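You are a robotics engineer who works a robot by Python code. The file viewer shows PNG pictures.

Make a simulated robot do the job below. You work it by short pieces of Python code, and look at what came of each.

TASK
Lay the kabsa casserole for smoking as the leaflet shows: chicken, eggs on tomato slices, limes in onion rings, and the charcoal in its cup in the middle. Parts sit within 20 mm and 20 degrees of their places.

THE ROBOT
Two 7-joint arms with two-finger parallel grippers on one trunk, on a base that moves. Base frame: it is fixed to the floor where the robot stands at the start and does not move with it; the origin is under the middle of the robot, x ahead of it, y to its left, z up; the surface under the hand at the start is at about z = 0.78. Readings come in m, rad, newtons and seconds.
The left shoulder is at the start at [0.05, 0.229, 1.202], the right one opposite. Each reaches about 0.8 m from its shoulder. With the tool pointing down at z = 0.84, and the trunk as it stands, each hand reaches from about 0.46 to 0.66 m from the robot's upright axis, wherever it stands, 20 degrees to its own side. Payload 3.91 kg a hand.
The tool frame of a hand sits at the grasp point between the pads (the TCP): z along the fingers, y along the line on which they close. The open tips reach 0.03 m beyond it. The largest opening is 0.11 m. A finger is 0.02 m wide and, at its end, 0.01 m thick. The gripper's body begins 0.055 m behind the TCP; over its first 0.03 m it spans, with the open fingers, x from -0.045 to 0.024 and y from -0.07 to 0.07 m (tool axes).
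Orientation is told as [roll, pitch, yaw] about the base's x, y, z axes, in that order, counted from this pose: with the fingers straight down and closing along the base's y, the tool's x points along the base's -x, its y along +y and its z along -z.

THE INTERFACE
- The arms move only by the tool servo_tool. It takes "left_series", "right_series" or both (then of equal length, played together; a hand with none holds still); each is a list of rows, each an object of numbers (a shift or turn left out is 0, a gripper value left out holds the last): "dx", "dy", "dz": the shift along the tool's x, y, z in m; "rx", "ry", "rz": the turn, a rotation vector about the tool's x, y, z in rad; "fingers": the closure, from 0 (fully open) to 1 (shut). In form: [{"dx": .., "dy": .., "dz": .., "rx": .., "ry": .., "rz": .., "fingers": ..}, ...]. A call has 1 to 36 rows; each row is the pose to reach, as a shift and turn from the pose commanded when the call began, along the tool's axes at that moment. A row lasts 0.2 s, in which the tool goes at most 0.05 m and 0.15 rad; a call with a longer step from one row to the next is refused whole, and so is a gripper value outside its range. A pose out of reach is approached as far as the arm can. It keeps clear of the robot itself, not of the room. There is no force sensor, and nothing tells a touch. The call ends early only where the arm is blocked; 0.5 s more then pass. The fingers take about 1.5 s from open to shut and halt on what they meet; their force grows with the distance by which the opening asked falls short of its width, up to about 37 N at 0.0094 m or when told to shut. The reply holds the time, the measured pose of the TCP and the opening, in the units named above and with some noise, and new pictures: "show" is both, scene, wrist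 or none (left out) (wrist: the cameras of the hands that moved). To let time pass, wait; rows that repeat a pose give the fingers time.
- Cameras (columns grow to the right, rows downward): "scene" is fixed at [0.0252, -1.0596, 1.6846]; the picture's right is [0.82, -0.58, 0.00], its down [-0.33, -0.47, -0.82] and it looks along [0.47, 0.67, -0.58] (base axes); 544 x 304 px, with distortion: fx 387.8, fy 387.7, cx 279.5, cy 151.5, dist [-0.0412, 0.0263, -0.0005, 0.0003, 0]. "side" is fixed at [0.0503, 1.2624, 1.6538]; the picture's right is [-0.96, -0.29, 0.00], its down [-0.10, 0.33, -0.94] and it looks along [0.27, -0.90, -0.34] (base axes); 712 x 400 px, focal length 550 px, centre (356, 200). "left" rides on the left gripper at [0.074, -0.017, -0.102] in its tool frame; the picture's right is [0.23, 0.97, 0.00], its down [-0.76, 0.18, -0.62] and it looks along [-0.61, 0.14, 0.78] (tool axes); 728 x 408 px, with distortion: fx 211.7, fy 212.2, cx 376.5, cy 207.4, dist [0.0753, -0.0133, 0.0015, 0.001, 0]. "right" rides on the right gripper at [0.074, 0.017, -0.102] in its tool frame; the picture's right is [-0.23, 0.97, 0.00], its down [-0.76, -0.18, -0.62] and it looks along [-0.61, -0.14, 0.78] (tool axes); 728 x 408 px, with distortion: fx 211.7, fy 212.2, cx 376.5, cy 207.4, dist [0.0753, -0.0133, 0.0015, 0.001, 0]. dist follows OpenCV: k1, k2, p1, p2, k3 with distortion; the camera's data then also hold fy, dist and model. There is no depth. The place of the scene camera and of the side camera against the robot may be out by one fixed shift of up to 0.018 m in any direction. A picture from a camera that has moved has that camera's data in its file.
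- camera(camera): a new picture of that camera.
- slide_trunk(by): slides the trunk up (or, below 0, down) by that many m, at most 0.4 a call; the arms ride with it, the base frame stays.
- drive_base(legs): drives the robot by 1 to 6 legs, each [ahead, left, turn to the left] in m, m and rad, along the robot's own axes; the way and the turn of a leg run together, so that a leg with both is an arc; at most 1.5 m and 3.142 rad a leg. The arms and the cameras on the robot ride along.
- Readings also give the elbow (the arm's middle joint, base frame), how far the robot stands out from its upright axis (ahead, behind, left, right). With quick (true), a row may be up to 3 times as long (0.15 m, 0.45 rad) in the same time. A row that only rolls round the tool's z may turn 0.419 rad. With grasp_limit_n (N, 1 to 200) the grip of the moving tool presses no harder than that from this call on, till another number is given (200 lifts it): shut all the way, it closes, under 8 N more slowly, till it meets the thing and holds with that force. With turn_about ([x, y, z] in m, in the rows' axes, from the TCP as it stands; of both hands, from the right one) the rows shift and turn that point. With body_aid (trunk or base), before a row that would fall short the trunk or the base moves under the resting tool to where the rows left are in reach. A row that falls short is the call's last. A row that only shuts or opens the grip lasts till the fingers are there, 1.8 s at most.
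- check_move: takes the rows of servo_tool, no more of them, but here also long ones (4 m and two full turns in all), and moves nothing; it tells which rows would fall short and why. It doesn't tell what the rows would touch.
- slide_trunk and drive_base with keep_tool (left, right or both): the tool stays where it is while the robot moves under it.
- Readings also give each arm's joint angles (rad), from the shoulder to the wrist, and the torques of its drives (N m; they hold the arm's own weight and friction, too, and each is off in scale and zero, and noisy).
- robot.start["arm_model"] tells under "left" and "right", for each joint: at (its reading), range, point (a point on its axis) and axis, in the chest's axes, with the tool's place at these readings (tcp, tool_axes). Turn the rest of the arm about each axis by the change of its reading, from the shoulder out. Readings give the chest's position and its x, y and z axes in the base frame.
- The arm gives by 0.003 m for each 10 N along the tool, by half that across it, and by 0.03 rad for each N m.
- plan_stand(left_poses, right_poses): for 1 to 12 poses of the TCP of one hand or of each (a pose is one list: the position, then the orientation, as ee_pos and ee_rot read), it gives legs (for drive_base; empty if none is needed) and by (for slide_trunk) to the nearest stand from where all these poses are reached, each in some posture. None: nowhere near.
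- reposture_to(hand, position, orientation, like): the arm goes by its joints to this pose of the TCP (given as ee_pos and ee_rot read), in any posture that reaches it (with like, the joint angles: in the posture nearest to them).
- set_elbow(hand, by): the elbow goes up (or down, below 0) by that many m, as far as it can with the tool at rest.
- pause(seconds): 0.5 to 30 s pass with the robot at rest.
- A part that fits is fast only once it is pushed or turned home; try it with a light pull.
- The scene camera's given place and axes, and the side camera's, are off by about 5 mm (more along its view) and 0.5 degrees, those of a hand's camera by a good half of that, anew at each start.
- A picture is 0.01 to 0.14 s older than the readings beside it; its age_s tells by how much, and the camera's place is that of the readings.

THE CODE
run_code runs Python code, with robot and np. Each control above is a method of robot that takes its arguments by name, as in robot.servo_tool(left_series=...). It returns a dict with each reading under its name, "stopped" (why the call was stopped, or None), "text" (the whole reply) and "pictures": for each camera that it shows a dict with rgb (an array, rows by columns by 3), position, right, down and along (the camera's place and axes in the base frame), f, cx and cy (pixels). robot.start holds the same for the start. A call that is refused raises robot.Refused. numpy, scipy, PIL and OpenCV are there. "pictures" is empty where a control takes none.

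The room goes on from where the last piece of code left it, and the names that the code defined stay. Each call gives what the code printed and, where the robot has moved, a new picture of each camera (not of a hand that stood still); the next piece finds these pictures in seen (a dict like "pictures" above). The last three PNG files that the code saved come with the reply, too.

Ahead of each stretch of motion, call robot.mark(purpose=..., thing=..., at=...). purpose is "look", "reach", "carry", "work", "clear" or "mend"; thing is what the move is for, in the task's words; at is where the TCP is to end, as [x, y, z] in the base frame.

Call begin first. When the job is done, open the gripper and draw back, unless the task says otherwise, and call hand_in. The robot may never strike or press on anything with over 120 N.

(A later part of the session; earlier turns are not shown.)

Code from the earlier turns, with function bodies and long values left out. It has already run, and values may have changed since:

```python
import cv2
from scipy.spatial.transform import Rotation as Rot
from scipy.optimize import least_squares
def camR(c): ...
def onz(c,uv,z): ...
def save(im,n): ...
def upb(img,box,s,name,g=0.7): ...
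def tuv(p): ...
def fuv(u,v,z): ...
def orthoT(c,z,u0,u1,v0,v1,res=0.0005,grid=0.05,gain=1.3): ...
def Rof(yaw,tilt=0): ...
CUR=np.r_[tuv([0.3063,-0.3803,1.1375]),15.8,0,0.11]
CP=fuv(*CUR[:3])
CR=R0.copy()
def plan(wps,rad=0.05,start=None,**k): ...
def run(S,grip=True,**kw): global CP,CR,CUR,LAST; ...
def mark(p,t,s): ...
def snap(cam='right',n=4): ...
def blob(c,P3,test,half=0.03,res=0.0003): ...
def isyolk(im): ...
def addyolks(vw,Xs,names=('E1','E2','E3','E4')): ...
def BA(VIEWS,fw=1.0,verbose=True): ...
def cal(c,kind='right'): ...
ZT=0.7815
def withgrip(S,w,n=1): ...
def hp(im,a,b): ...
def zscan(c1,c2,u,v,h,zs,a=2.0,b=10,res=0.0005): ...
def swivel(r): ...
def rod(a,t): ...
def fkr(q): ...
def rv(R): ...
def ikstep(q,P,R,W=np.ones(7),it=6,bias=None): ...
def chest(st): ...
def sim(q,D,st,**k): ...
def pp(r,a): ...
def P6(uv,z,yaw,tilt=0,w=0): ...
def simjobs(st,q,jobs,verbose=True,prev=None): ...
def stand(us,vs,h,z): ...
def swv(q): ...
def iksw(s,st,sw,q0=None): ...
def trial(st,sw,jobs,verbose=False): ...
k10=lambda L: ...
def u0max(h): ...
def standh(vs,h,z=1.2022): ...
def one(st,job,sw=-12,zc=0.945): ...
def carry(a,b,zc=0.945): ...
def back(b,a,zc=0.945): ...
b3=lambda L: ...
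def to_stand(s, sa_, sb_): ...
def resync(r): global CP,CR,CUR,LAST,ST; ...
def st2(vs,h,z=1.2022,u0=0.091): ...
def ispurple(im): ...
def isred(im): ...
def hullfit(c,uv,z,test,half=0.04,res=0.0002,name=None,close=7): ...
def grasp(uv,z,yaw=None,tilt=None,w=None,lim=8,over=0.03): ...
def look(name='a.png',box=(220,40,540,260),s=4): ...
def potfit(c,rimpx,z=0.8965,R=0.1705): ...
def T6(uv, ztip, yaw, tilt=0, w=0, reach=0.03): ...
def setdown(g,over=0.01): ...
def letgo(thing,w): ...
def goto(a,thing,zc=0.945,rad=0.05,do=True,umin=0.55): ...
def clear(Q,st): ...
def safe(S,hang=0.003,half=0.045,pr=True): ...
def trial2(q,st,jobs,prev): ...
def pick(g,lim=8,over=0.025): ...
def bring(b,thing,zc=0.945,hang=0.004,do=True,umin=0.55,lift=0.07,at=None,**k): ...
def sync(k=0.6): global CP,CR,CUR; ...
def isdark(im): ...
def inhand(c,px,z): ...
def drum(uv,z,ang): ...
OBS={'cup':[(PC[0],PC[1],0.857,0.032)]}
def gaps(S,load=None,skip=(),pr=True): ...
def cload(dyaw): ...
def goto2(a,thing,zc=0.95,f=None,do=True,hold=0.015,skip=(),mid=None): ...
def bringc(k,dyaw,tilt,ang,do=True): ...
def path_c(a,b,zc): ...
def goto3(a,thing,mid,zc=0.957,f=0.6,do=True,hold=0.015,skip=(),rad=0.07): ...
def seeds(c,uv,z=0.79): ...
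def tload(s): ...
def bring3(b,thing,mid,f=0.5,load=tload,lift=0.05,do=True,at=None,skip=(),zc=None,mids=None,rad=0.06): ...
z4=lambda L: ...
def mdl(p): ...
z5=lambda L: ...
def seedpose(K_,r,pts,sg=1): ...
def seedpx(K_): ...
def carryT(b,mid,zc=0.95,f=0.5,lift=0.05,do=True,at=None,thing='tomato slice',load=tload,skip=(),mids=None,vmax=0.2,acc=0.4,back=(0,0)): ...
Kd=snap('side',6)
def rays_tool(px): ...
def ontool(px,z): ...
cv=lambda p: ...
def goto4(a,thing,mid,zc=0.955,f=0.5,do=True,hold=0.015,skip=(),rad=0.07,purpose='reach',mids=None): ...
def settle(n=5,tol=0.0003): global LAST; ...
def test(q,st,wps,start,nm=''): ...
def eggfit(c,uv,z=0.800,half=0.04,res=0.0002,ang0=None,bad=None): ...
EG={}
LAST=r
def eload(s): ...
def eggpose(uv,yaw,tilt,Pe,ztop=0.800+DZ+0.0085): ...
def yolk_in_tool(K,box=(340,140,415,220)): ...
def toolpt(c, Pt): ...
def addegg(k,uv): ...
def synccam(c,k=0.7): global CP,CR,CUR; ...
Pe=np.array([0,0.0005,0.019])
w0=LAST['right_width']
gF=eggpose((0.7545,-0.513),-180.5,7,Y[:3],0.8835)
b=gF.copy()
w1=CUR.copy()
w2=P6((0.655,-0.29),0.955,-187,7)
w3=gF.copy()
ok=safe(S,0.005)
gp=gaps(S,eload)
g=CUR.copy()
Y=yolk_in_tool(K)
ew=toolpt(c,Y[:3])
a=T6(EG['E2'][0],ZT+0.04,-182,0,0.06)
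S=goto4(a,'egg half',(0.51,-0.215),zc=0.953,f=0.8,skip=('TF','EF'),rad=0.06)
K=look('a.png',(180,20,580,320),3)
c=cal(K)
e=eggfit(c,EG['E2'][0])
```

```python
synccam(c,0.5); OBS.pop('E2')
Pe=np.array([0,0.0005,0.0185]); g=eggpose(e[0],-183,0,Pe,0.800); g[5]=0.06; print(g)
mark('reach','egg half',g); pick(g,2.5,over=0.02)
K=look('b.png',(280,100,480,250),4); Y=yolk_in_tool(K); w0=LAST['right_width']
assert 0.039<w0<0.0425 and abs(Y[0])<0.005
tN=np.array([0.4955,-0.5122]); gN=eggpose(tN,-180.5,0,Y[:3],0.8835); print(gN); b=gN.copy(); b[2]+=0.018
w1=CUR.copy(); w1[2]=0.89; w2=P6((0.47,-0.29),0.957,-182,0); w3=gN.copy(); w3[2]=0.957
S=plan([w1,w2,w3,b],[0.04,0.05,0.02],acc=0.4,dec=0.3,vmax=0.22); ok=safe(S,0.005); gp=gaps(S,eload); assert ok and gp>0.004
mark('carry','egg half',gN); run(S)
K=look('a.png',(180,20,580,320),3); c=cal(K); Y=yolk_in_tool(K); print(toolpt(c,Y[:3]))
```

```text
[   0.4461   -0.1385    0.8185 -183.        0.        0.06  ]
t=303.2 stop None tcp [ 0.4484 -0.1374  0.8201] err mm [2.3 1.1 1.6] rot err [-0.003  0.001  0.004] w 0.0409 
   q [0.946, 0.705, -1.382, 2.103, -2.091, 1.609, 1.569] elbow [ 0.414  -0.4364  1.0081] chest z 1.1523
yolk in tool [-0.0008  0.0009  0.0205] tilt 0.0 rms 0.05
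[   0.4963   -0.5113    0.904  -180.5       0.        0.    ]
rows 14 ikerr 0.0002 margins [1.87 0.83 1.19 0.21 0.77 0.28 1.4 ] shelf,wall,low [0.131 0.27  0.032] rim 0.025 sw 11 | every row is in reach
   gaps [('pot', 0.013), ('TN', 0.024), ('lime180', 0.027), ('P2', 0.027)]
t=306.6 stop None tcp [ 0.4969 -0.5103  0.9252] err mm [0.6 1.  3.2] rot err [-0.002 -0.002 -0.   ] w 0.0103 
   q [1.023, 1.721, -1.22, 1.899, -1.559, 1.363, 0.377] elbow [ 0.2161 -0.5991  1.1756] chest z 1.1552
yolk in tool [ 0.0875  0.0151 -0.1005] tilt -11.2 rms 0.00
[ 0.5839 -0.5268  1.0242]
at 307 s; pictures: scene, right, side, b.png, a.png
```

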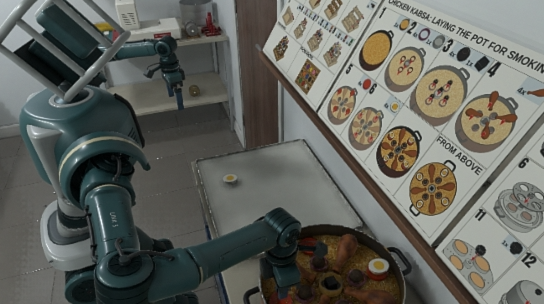

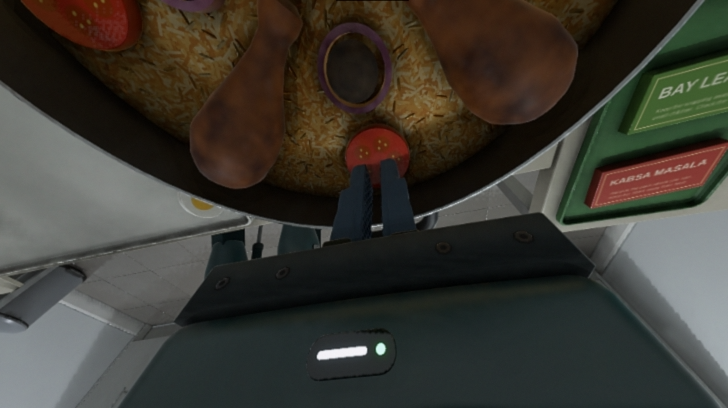

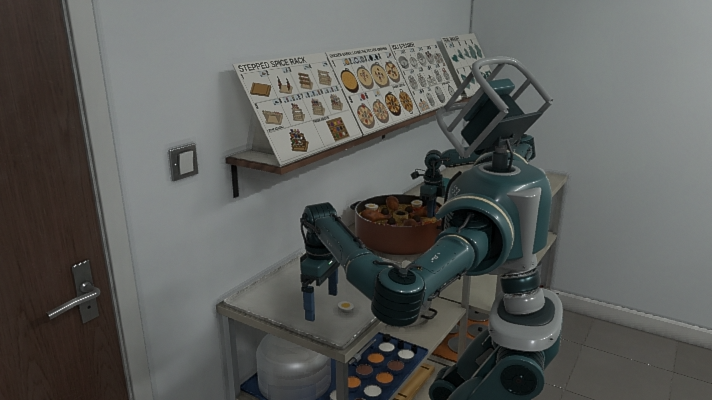

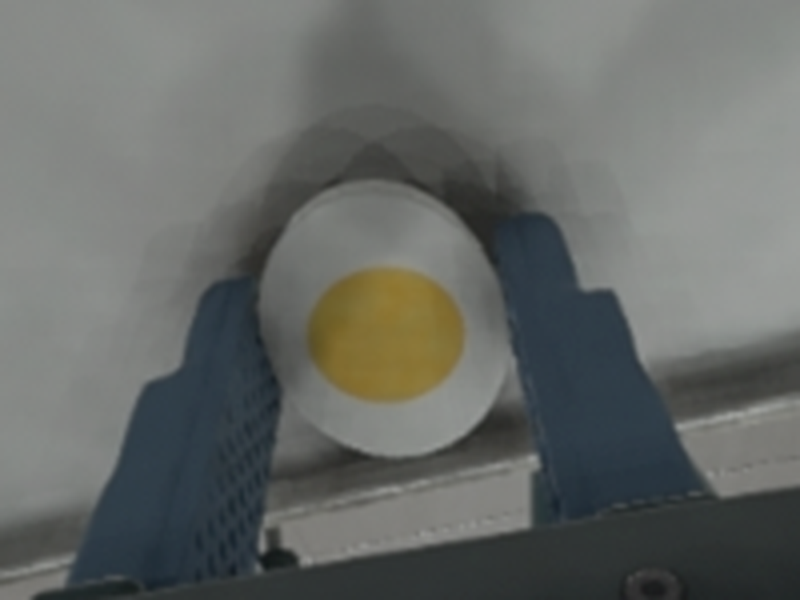

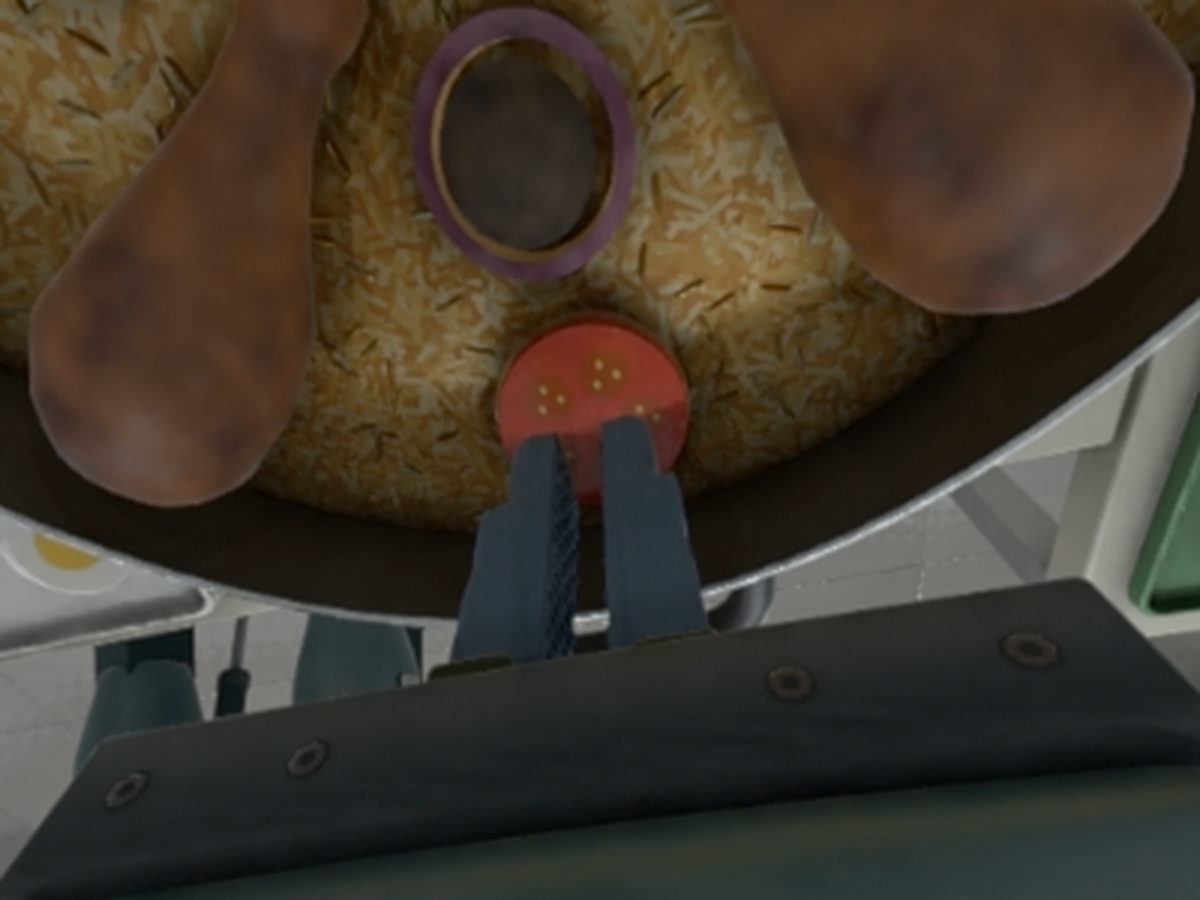

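```python
K=snap('right',6); c=cal(K)
print(tuv(onz(c,cv([(68,545)]),0.800)))
im=orthoT(c,0.800,0.39,0.53,-0.33,-0.19,0.0002,0.02,1.0); save(np.clip(im*1.3,0,255).astype(np.uint8),'a.png')
upb(K['rgb'],(150,170,270,250),9,'b.png',0.75)
```

```text
[[ 0.4603 -0.2732  0.8   ]]
at 307 s; pictures: a.png, b.png
```

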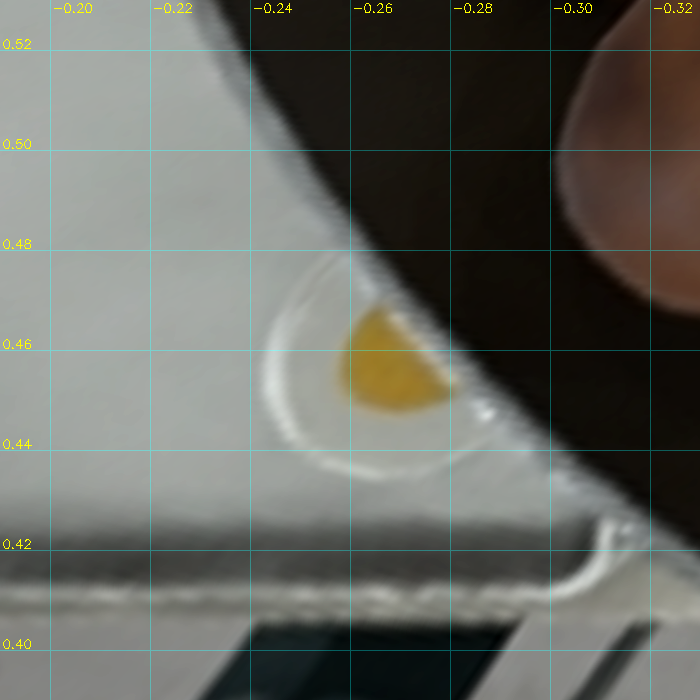

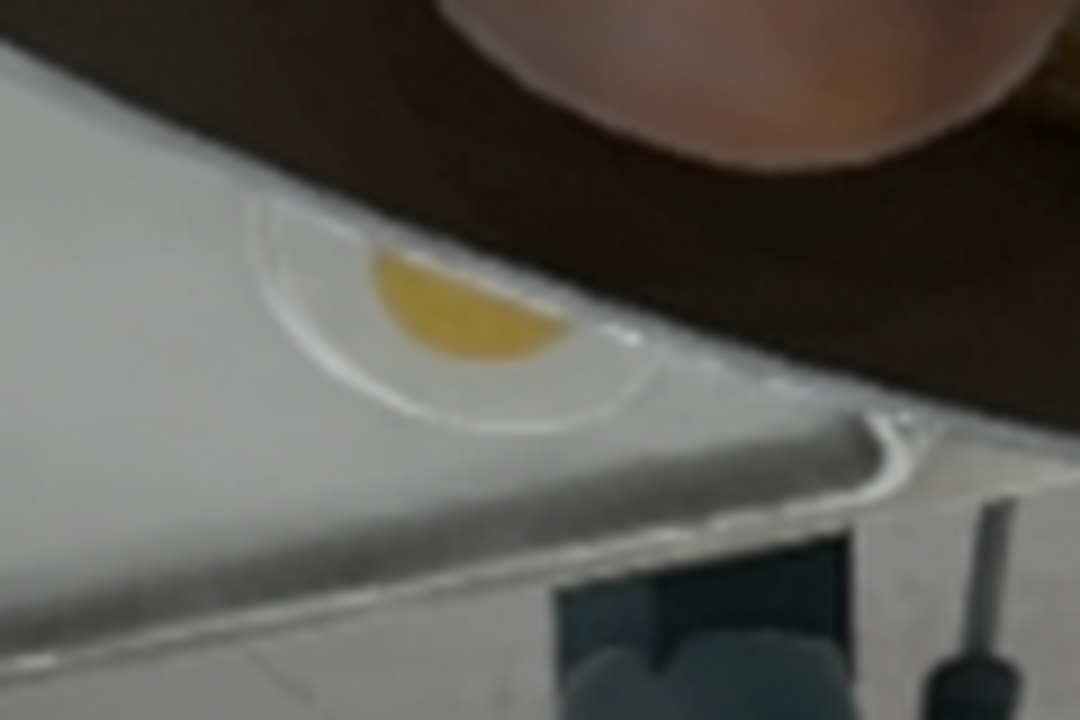

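```python
r=robot.camera(camera='right')
a=P6((0.459,-0.27),0.868,-205,0,0.062)
b=CUR.copy(); w1=b.copy(); w1[2]=0.955; w2=P6((0.467,-0.30),0.955,-200); w3=a.copy(); w3[2]+=0.02
S=plan([w1,w2,w3,a],[0.025,0.05,0.03]); S[:,5]=0.062
ok=safe(S,0.0,0.046); gp=gaps(S); print(S.round(3))
for yaw in (-205,-225,-245):
    test(np.array(LAST['right_joint angles']),ST,[w1,w2,w3,a,P6(a[:2],0.8165,yaw)],CUR,'pick %d'%yaw)
```

```text
rows 10 ikerr 0.0001 margins [1.87 0.83 1.32 0.21 0.96 0.38 1.33] shelf,wall,low [0.132 0.27  0.058] rim 0.028 sw -5 | every row is in reach
   gaps [('pot', 0.025), ('P2', 0.028), ('TN', 0.03), ('P1', 0.039)]
[[   0.496   -0.511    0.935 -180.53     0.       0.062]
 [   0.493   -0.485    0.955 -182.903    0.       0.062]
 [   0.487   -0.442    0.955 -186.859    0.       0.062]
 [   0.481   -0.4      0.955 -190.815    0.       0.062]
 [   0.475   -0.357    0.955 -194.771    0.       0.062]
 [   0.469   -0.314    0.949 -198.853    0.       0.062]
 [   0.463   -0.285    0.922 -202.462    0.       0.062]
 [   0.46    -0.274    0.894 -204.322    0.       0.062]
 [   0.459   -0.27     0.875 -204.94     0.       0.062]
 [   0.459   -0.27     0.868 -205.       0.       0.062]]
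pick -205              err 0.0001 margin [1.86 0.83 1.25 0.21 0.83 0.37 1.33] [0.133 0.27  0.027] sw -3 q4 2.19
pick -225              err 0.0002 margin [1.87 0.83 1.27 0.21 0.82 0.37 1.  ] [0.133 0.27  0.023] sw -4 q4 2.19
pick -245              err 0.0001 margin [1.87 0.83 1.3  0.21 0.82 0.37 0.66] [0.134 0.27  0.029] sw -4 q4 2.19
at 307 s; pictures: scene, side
```

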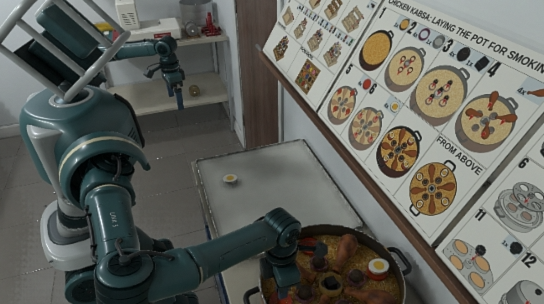

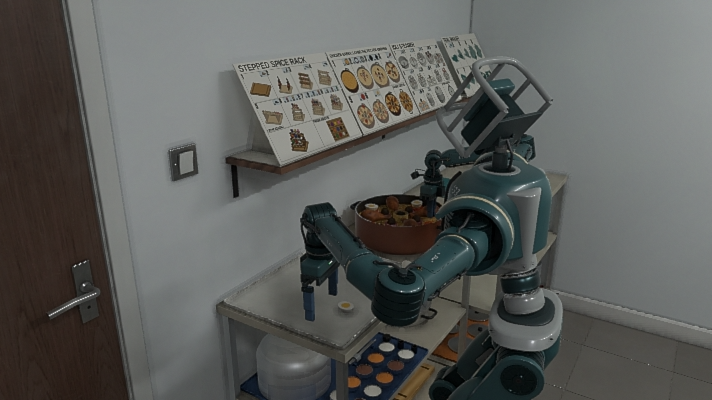

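```python
a=P6((0.459,-0.27),0.866,-220,0,0.062)
w2=P6((0.467,-0.30),0.955,-211); w3=a.copy(); w3[2]+=0.02
S=plan([w1,w2,w3,a],[0.025,0.05,0.03]); S[:,5]=0.062
ok=safe(S,0.0,0.046); gp=gaps(S); assert ok and gp>0.01
mark('mend','egg half',a); run(S,grasp_limit_n=5)
K=look('a.png',(180,20,580,320),3); c=cal(K); e=eggfit(c,(0.459,-0.27)); save(eggfit.vis,'c.png'); print('tcp by cam',toolpt(c,[0,0,0]))
Y=yolk_in_tool(K,(330,120,420,210)); print(toolpt(c,Y[:3]))
```

```text
rows 10 ikerr 0.0001 margins [1.87 0.83 1.32 0.21 0.95 0.38 1.07] shelf,wall,low [0.132 0.27  0.054] rim 0.028 sw -5 | every row is in reach
   gaps [('pot', 0.025), ('P2', 0.027), ('TN', 0.03), ('P1', 0.039)]
t=309.2 stop None tcp [ 0.4618 -0.2702  0.8664] err mm [ 2.8 -0.2  0.4] rot err [-0.005  0.002 -0.002] w 0.0618 
   q [0.942, 1.18, -1.236, 2.257, -1.909, 1.527, 1.923] elbow [ 0.3435 -0.5442  1.079 ] chest z 1.1531
egg [ 0.463 -0.278] size 0.054400000000000004 0.044000000000000004 axis -6.0 yolk d 0.0207
tcp by cam [ 0.462  -0.2704  0.8669]
yolk in tool [ 0.0678  0.0071 -0.1022] tilt 6.8 rms 0.00
[ 0.5094 -0.3189  0.9694]
at 309 s; pictures: scene, right, side, a.png, c.png
```

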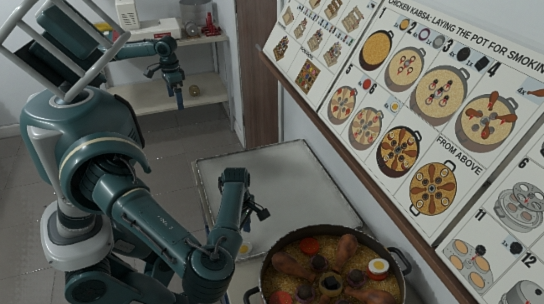

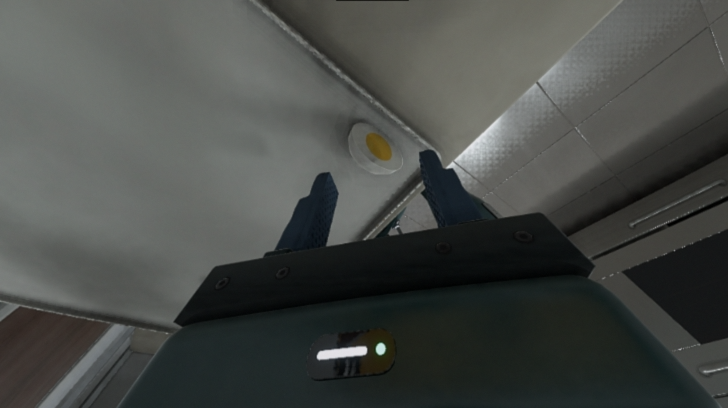

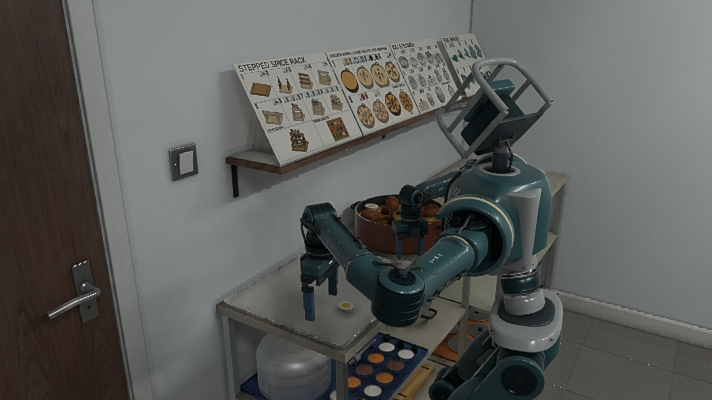

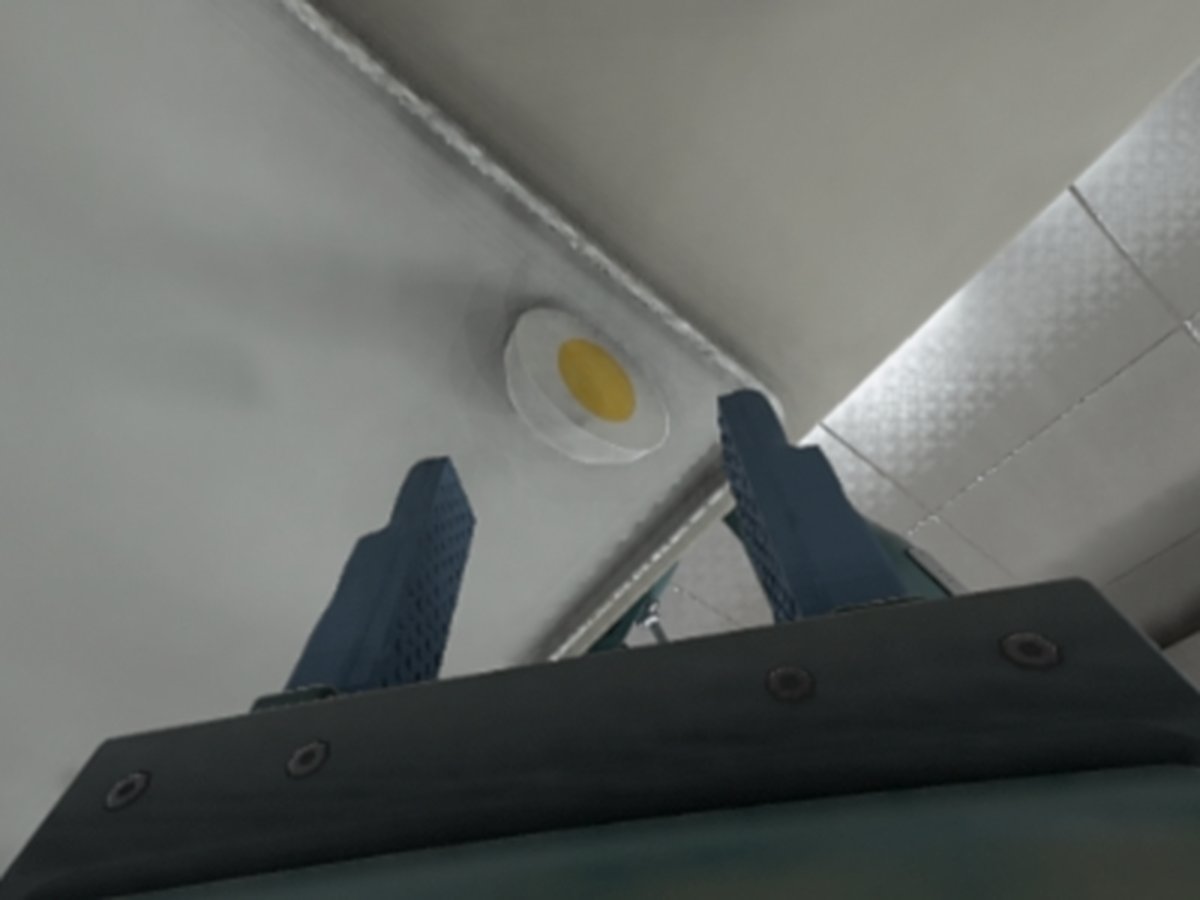

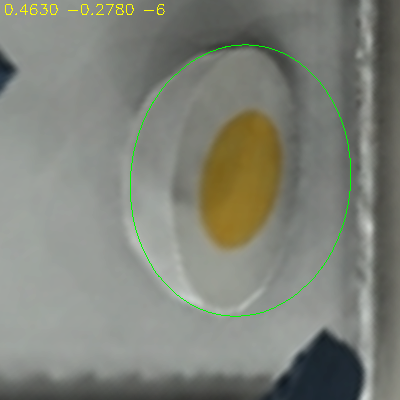

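```python
cA=cal(r['pictures']['right']); K=snap('right',8); cB=cal(K); Ks=snap('scene',8); cs=cal(Ks,'scene')
upb(K['rgb'],(335,110,415,185),13,'a.png',0.9); upb(Ks['rgb'],(225,230,265,265),24,'b.png',0.9)
def yolk_edge(c,box,s=8,thr=0.38):
    im=cv2.resize(c['rgb'][box[1]:box[3],box[0]:box[2]].astype(np.float32),None,fx=s,fy=s,interpolation=cv2.INTER_CUBIC)
    q=((im[...,0]+im[...,1])/2-im[...,2])/np.maximum((im[...,0]+im[...,1])/2,1)
    m=(q>thr).astype(np.uint8); n,lab,st,cen=cv2.connectedComponentsWithStats(m); i=1+np.argmax(st[1:,4])
    cs_=max(cv2.findContours((lab==i).astype(np.uint8),cv2.RETR_EXTERNAL,cv2.CHAIN_APPROX_NONE)[0],key=len)[:,0]
    return (cs_[::4]+0.5)/s-0.5+box[:2]
def wrays(c,px):
    Km,d=Kd(c); n=cv2.undistortPoints(np.array(px,float).reshape(-1,1,2),Km,d).reshape(-1,2); return tuv(np.array(c['position'])), tuv(np.c_[n,np.ones(len(n))]@camR(c))
def nrm(p): return Rot.from_rotvec([p[3],p[4],0]).apply([0,0,1])
def cres(p,views,R0=0.01325):
    out=[]
    for C,D in views:
        n=nrm(p); t=((p[:3]-C)@n)/(D@n); out.append((np.linalg.norm(C+D*t[:,None]-p[:3],axis=1)-R0)*1000)
    return np.concatenate(out)
vB=wrays(cB,yolk_edge(cB,(350,120,410,175)))
pA=yolk_edge(cA,(185,192,220,215)); pA=pA[pA[:,1]>197.8+(pA[:,0]-192)*0.37+1.2]; vA=wrays(cA,pA); print(len(pA))
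for views in ([vB],[vB,vA]):
  for x0 in ([.46,-.275,.8,0.9,0],[.46,-.275,.8,-0.5,0.3]):
    o=least_squares(cres,x0,args=(views,)); print(o.x[:3].round(4),nrm(o.x).round(3),'tilt %.1f'%np.degrees(np.arccos(nrm(o.x)[2])),'rms %.2f'%o.fun.std())
```

```text
Traceback (most recent call last):
  File "code127", line 18, in <module>
    pA=yolk_edge(cA,(185,192,220,215)); pA=pA[pA[:,1]>197.8+(pA[:,0]-192)*0.37+1.2]; vA=wrays(cA,pA); print(len(pA))
                                                                                        ~~~~~^^^^^^^
  File "code127", line 10, in wrays
    Km,d=Kd(c); n=cv2.undistortPoints(np.array(px,float).reshape(-1,1,2),Km,d).reshape(-1,2); return tuv(np.array(c['position'])), tuv(np.c_[n,np.ones(len(n))]@camR(c))
                  ~~~~~~~~~~~~~~~~~~~^^^^^^^^^^^^^^^^^^^^^^^^^^^^^^^^^^^^^^^^^
cv2.error: OpenCV(4.12.0) /io/opencv/modules/calib3d/src/undistort.dispatch.cpp:347: error: (-215:Assertion failed) CV_IS_MAT(_src) && CV_IS_MAT(_dst) && (_src->rows == 1 || _src->cols == 1) && (_dst->rows == 1 || _dst->cols == 1) && _src->cols + _src->rows - 1 == _dst->rows + _dst->cols - 1 && (CV_MAT_TYPE(_src->type) == CV_32FC2 || CV_MAT_TYPE(_src->type) == CV_64FC2) && (CV_MAT_TYPE(_dst->type) == CV_32FC2 || CV_MAT_TYPE(_dst->type) == CV_64FC2) in function 'cvUndistortPointsInternal'
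at 309 s; pictures: a.png, b.png
```

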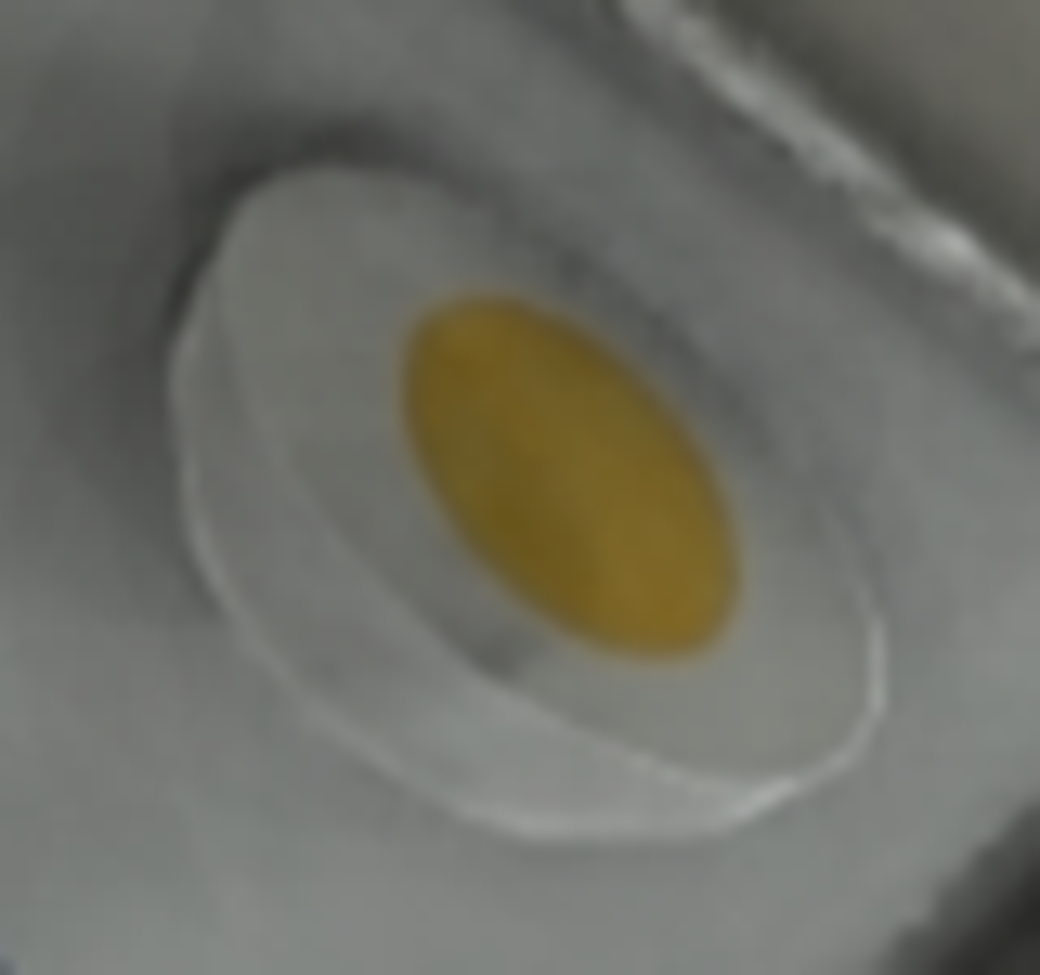

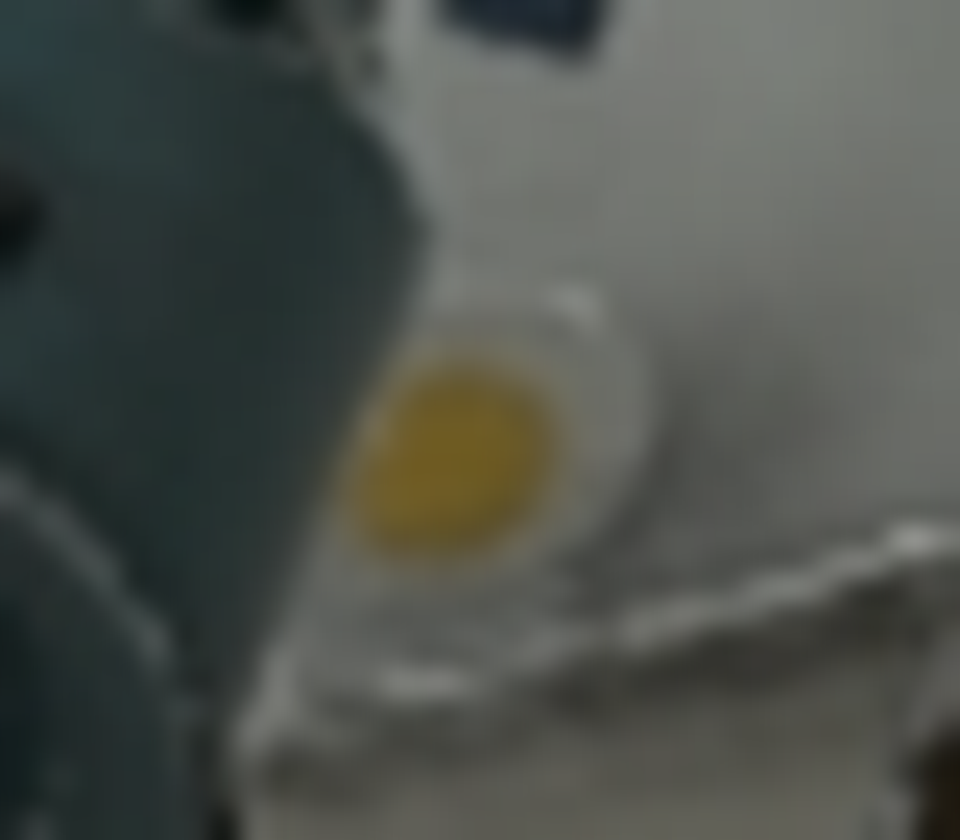

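```python
pA=yolk_edge(cA,(188,196,218,213)); print(pA.min(0),pA.max(0),len(pA))
pA=np.array([(372,275),(380,305),(400,333),(435,352),(480,361),(520,357),(555,340)])/9+[150,170]-0.45; vA=wrays(cA,pA)
vS=wrays(cs,np.array([(460,355),(530,378),(562,440),(530,520),(440,575),(370,555),(350,490),(390,395)])/24+[225,230]-0.48)
for views in ([vB],[vB,vA]):
  for x0 in ([.46,-.275,.8,0.9,0],[.46,-.275,.8,-0.5,0.3]):
    o=least_squares(cres,x0,args=(views,)); print(o.x[:3].round(4),nrm(o.x).round(3),'tilt %.1f'%np.degrees(np.arccos(nrm(o.x)[2])),'rms %.2f'%o.fun.std(), 'scene',cres(o.x,[vS]).round(1))
o=least_squares(cres,[.46,-.275,.8,0.9,0],args=([vB],)); EP=o.x; n=nrm(EP)
rim=np.array([(330,163),(240,210),(215,280),(255,410),(340,535),(450,645),(600,735),(740,782),(830,765),(880,700),(870,600),(810,490)])/13+[335,110]-0.46
C,D=wrays(cB,rim); W=C+D*(((EP[:3]-C)@n)/(D@n))[:,None]-EP[:3]
e1=np.cross(n,[0,0,1]); e1/=np.linalg.norm(e1); e1*=np.sign(e1[0]); e2=np.cross(n,e1); e2*=np.sign(e2[2]); xy=np.c_[W@e1,W@e2]
def fe(p):
    q=xy-p[3:5]; th=np.arctan2(q[:,1],q[:,0])-p[2]; return (np.linalg.norm(q,axis=1)-p[0]*p[1]/np.hypot(p[1]*np.cos(th),p[0]*np.sin(th)))*1000
oe=least_squares(fe,[.026,.021,0,0,0]); print(e1,e2,oe.x.round(4),np.degrees(oe.x[2]),oe.fun.round(1))
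LA=np.cos(oe.x[2])*e1+np.sin(oe.x[2])*e2; print('long axis',LA)
```

```text
[191.3125 198.0625] [211.6875 209.1875] 91
[ 0.4629 -0.2781  0.7981] [-0.029 -0.95   0.311] tilt 71.9 rms 0.09 scene [ 2.6  3.1  2.7  1.1  0.8 -0.5 -3.1 -0.8]
[ 0.4631 -0.2773  0.7983] [0.296 0.623 0.724] tilt 43.6 rms 0.08 scene [112.5  90.6  25.6  34.   85.7  72.7  16.5  60.1]
[ 0.4638 -0.2792  0.8016] [-0.034 -0.955  0.296] tilt 72.8 rms 0.17 scene [ 0.8  1.2  1.6  1.6  2.7  1.5 -1.9 -1.9]
[ 0.4654 -0.2798  0.8065] [0.578 0.326 0.748] tilt 41.6 rms 2.41 scene [17.2 21.8  7.7  8.8 39.  43.4 25.7 -4.3]
[ 0.9995 -0.0304 -0.    ] [0.0095 0.3112 0.9503] [0.0267 0.0205 0.1319 0.0001 0.0003] 7.5566656786440385 [ 0.3 -0.3  0.  -0.   0.   0.3 -0.3  0.1 -0.2  0.1  0.2 -0.3]
long axis [0.9921 0.0108 0.125 ]
at 309 s; pictures: none, as the robot has not moved
```

```python
synccam(cB,0.6)
p1=P6((0.463,-0.2535),0.864,-182,0,0.062); p2=P6((0.463,-0.2535),0.8445,-182,0,0.062); p3=P6((0.463,-0.224),0.8445,-182,0,0.062); p4=P6((0.463,-0.250),0.853,-182,0,0.062)
S1=plan([p1,p2],0.008,dec=0.25); S2=plan([p3],start=p2,vmax=0.04); S3=plan([p4],start=p3,vmax=0.1)
S=np.vstack([S1,S2,S3]); print(S.round(4)); ok=safe(S,0,0.046); gp=gaps(S); assert ok and gp>0.01
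mark('mend','egg half',p4); run(S)
K=look('a.png',(180,20,580,320),3); c=cal(K); e=eggfit(c,(0.463,-0.251)); save(eggfit.vis,'c.png'); print('tcp by cam',toolpt(c,[0,0,0]))
```

```text
[[   0.4609   -0.2693    0.8664 -217.8669    0.        0.062 ]
 [   0.4613   -0.2667    0.866  -211.9801    0.        0.062 ]
 [   0.4617   -0.2636    0.8655 -204.8069    0.        0.062 ]
 [   0.4621   -0.2604    0.865  -197.6515    0.        0.062 ]
 [   0.4625   -0.2576    0.864  -191.3806    0.        0.062 ]
 [   0.4627   -0.2555    0.8623 -186.4746    0.        0.062 ]
 [   0.4629   -0.2539    0.8593 -182.9334    0.        0.062 ]
 [   0.463    -0.2535    0.8493 -182.        0.        0.062 ]
 [   0.463    -0.2535    0.8445 -182.        0.        0.062 ]
 [   0.463    -0.248     0.8445 -182.        0.        0.062 ]
 [   0.463    -0.2415    0.8445 -182.        0.        0.062 ]
 [   0.463    -0.235     0.8445 -182.        0.        0.062 ]
 [   0.463    -0.2284    0.8445 -182.        0.        0.062 ]
 [   0.463    -0.224     0.8445 -182.        0.        0.062 ]
 [   0.463    -0.2327    0.8474 -182.        0.        0.062 ]
 [   0.463    -0.2455    0.8515 -182.        0.        0.062 ]
 [   0.463    -0.25      0.853  -182.        0.        0.062 ]]
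rows 17 ikerr 0.0001 margins [1.99 1.38 1.24 0.25 0.88 0.47 1.1 ] shelf,wall,low [0.202 0.304 0.054] rim 1.000 sw -6 | every row is in reach
   gaps [('pot', 0.065), ('P2', 0.083), ('TL', 0.137), ('TN', 0.17)]
t=313.0 stop None tcp [ 0.4628 -0.2511  0.8555] err mm [-0.2 -1.1  2.5] rot err [ 0.001  0.004 -0.002] w 0.0618 
   q [0.946, 1.107, -1.274, 2.229, -1.944, 1.524, 1.304] elbow [ 0.3569 -0.5286  1.0627] chest z 1.153
egg [ 0.4645 -0.2523] size 0.0528 0.041600000000000005 axis 5.0 yolk d 0.0264
tcp by cam [ 0.4629 -0.2508  0.8546]
at 313 s; pictures: scene, right, side, a.png, c.png
```

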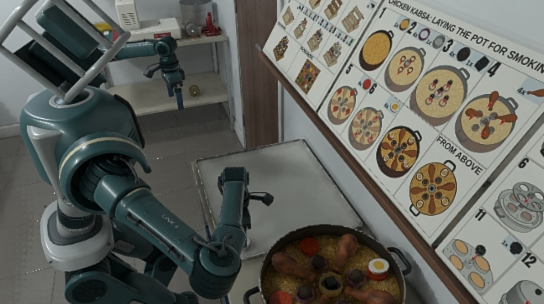

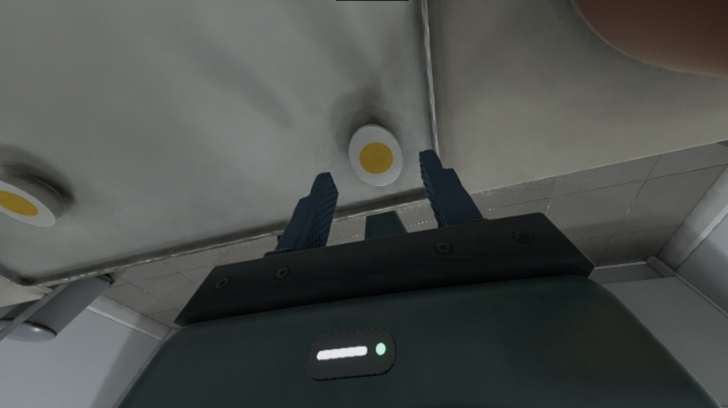

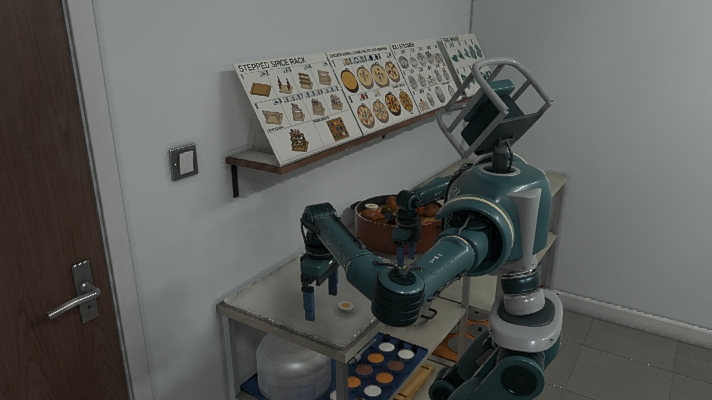

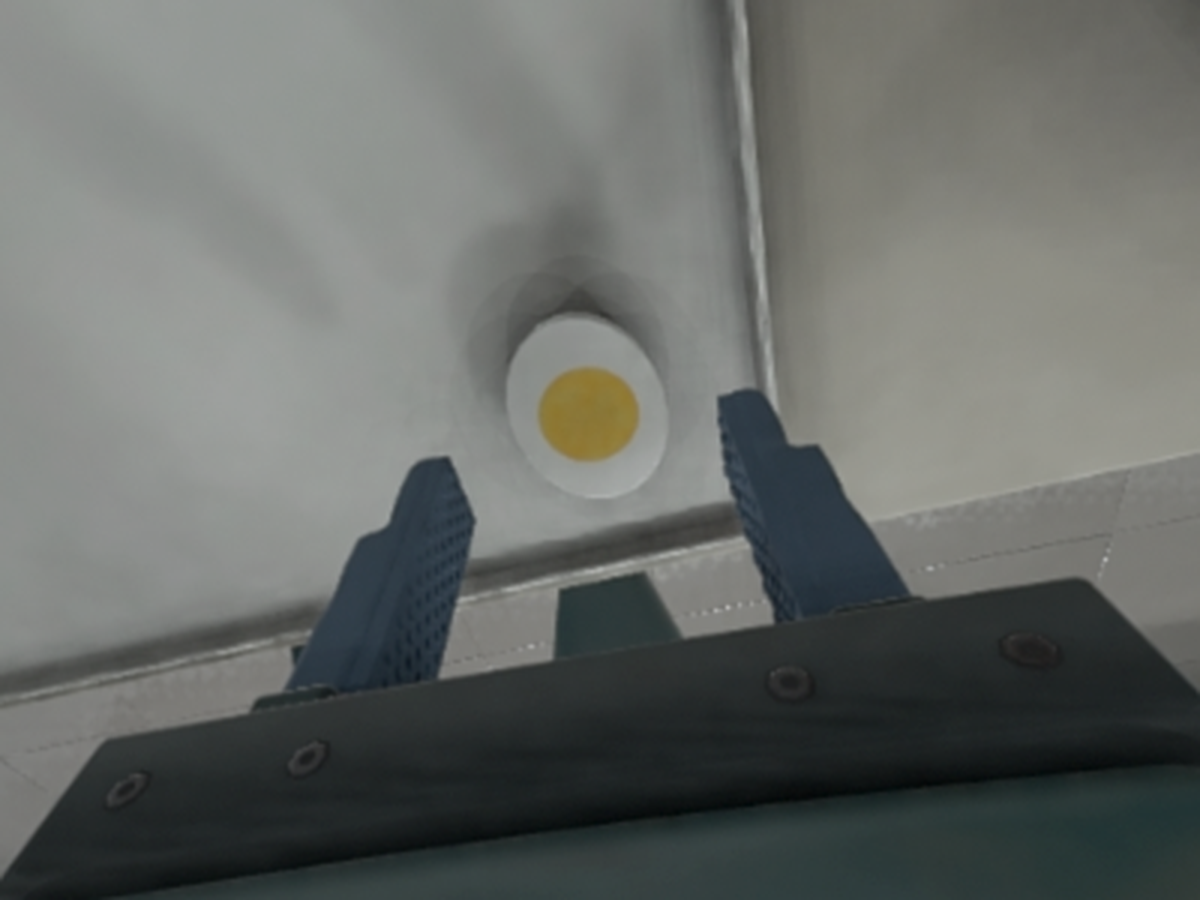

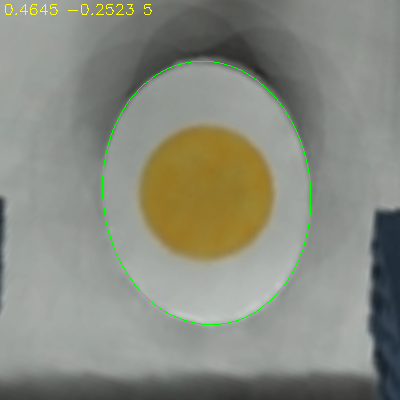

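```python
synccam(c,0.6)
g=eggpose(e[0],-175,0,np.array([0,0.0005,0.0165]),0.800); g[5]=0.056; print(g)
h=g.copy(); h[2]+=0.022
S=plan([h,g],0.012,dec=0.2); S[:,5]=0.056
mark('mend','egg half',g); run(withgrip(S,0),grasp_limit_n=5)
r=robot.pause(seconds=0.7); print(r['clock'],r['right_width']); chg=abs(r['right_width']-LAST['right_width']); LAST=r
if chg>0.0003: settle()
K=look('b.png',(280,100,480,250),4); Y=yolk_in_tool(K); w0=LAST['right_width']
```

```text
[   0.4645   -0.2518    0.8165 -175.        0.        0.056 ]
t=315.7 stop None tcp [ 0.4644 -0.2503  0.8175] err mm [-0.1  1.4  1. ] rot err [-0.003  0.004  0.002] w 0.0411 
   q [0.916, 1.084, -1.361, 2.171, -2.03, 1.438, 1.176] elbow [ 0.357  -0.525   1.0569] chest z 1.1526
316.4 0.0411
yolk in tool [0.0005 0.0009 0.0177] tilt 0.5 rms 0.07
at 316 s; pictures: scene, right, side, b.png
```

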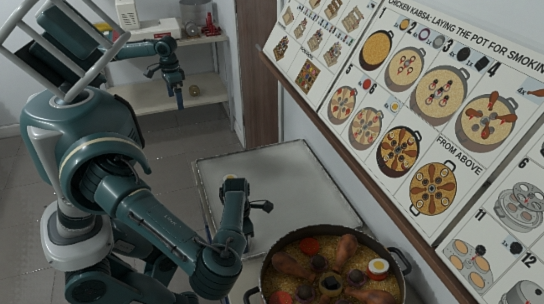

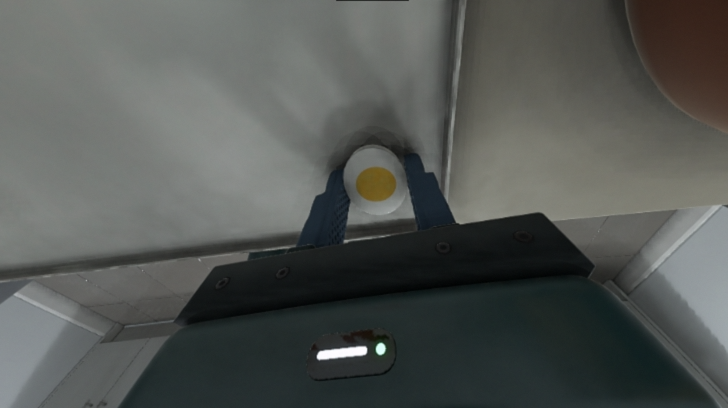

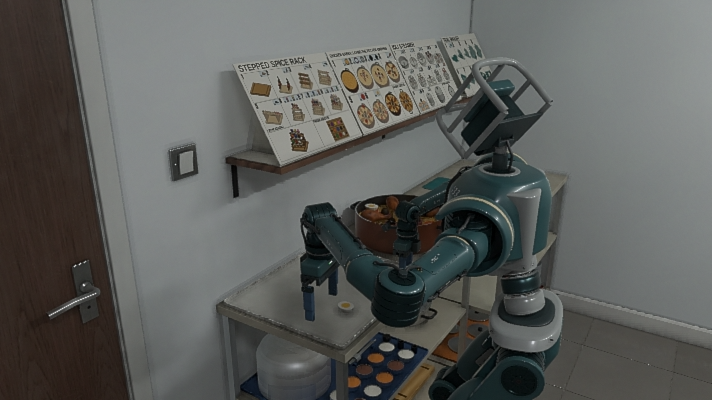

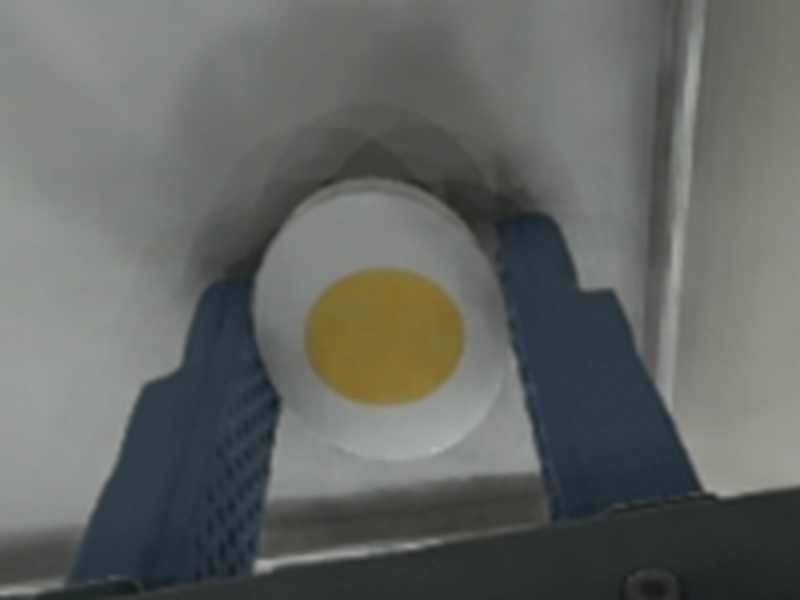

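```python
gN=eggpose(tN,-180.5,0,Y[:3],0.8835); print(gN); b=gN.copy(); b[2]+=0.018
w1=CUR.copy(); w1[2]=0.92; w2=P6((0.474,-0.335),0.955,-177,0); w3=gN.copy(); w3[2]=0.955
S=plan([w1,w2,w3,b],[0.05,0.045,0.02],acc=0.3,dec=0.25,vmax=0.16); ok=safe(S,0.005); gp=gaps(S,eload); assert ok and gp>0.004
mark('carry','egg half',gN); run(S,grasp_limit_n=4.2)
K=look('a.png',(180,20,580,320),3); c=cal(K); Y=yolk_in_tool(K); print(toolpt(c,Y[:3]))
```

```text
[   0.495    -0.5113    0.9012 -180.5       0.        0.    ]
rows 15 ikerr 0.0001 margins [1.84 0.83 1.21 0.22 0.84 0.38 1.81] shelf,wall,low [0.132 0.271 0.067] rim 0.023 sw 11 | every row is in reach
   gaps [('pot', 0.011), ('TN', 0.022), ('P2', 0.026), ('lime180', 0.026)]
t=319.9 stop None tcp [ 0.4964 -0.5107  0.919 ] err mm [ 1.5  0.6 -0.2] rot err [0.004 0.002 0.007] w 0.0411 
   q [0.974, 1.724, -1.189, 1.901, -1.553, 1.349, 0.372] elbow [ 0.2154 -0.5972  1.1768] chest z 1.1526
yolk in tool [0.0008 0.0009 0.0173] tilt 0.6 rms 0.08
[ 0.4963 -0.5115  0.9004]
at 320 s; pictures: scene, right, side, a.png
```

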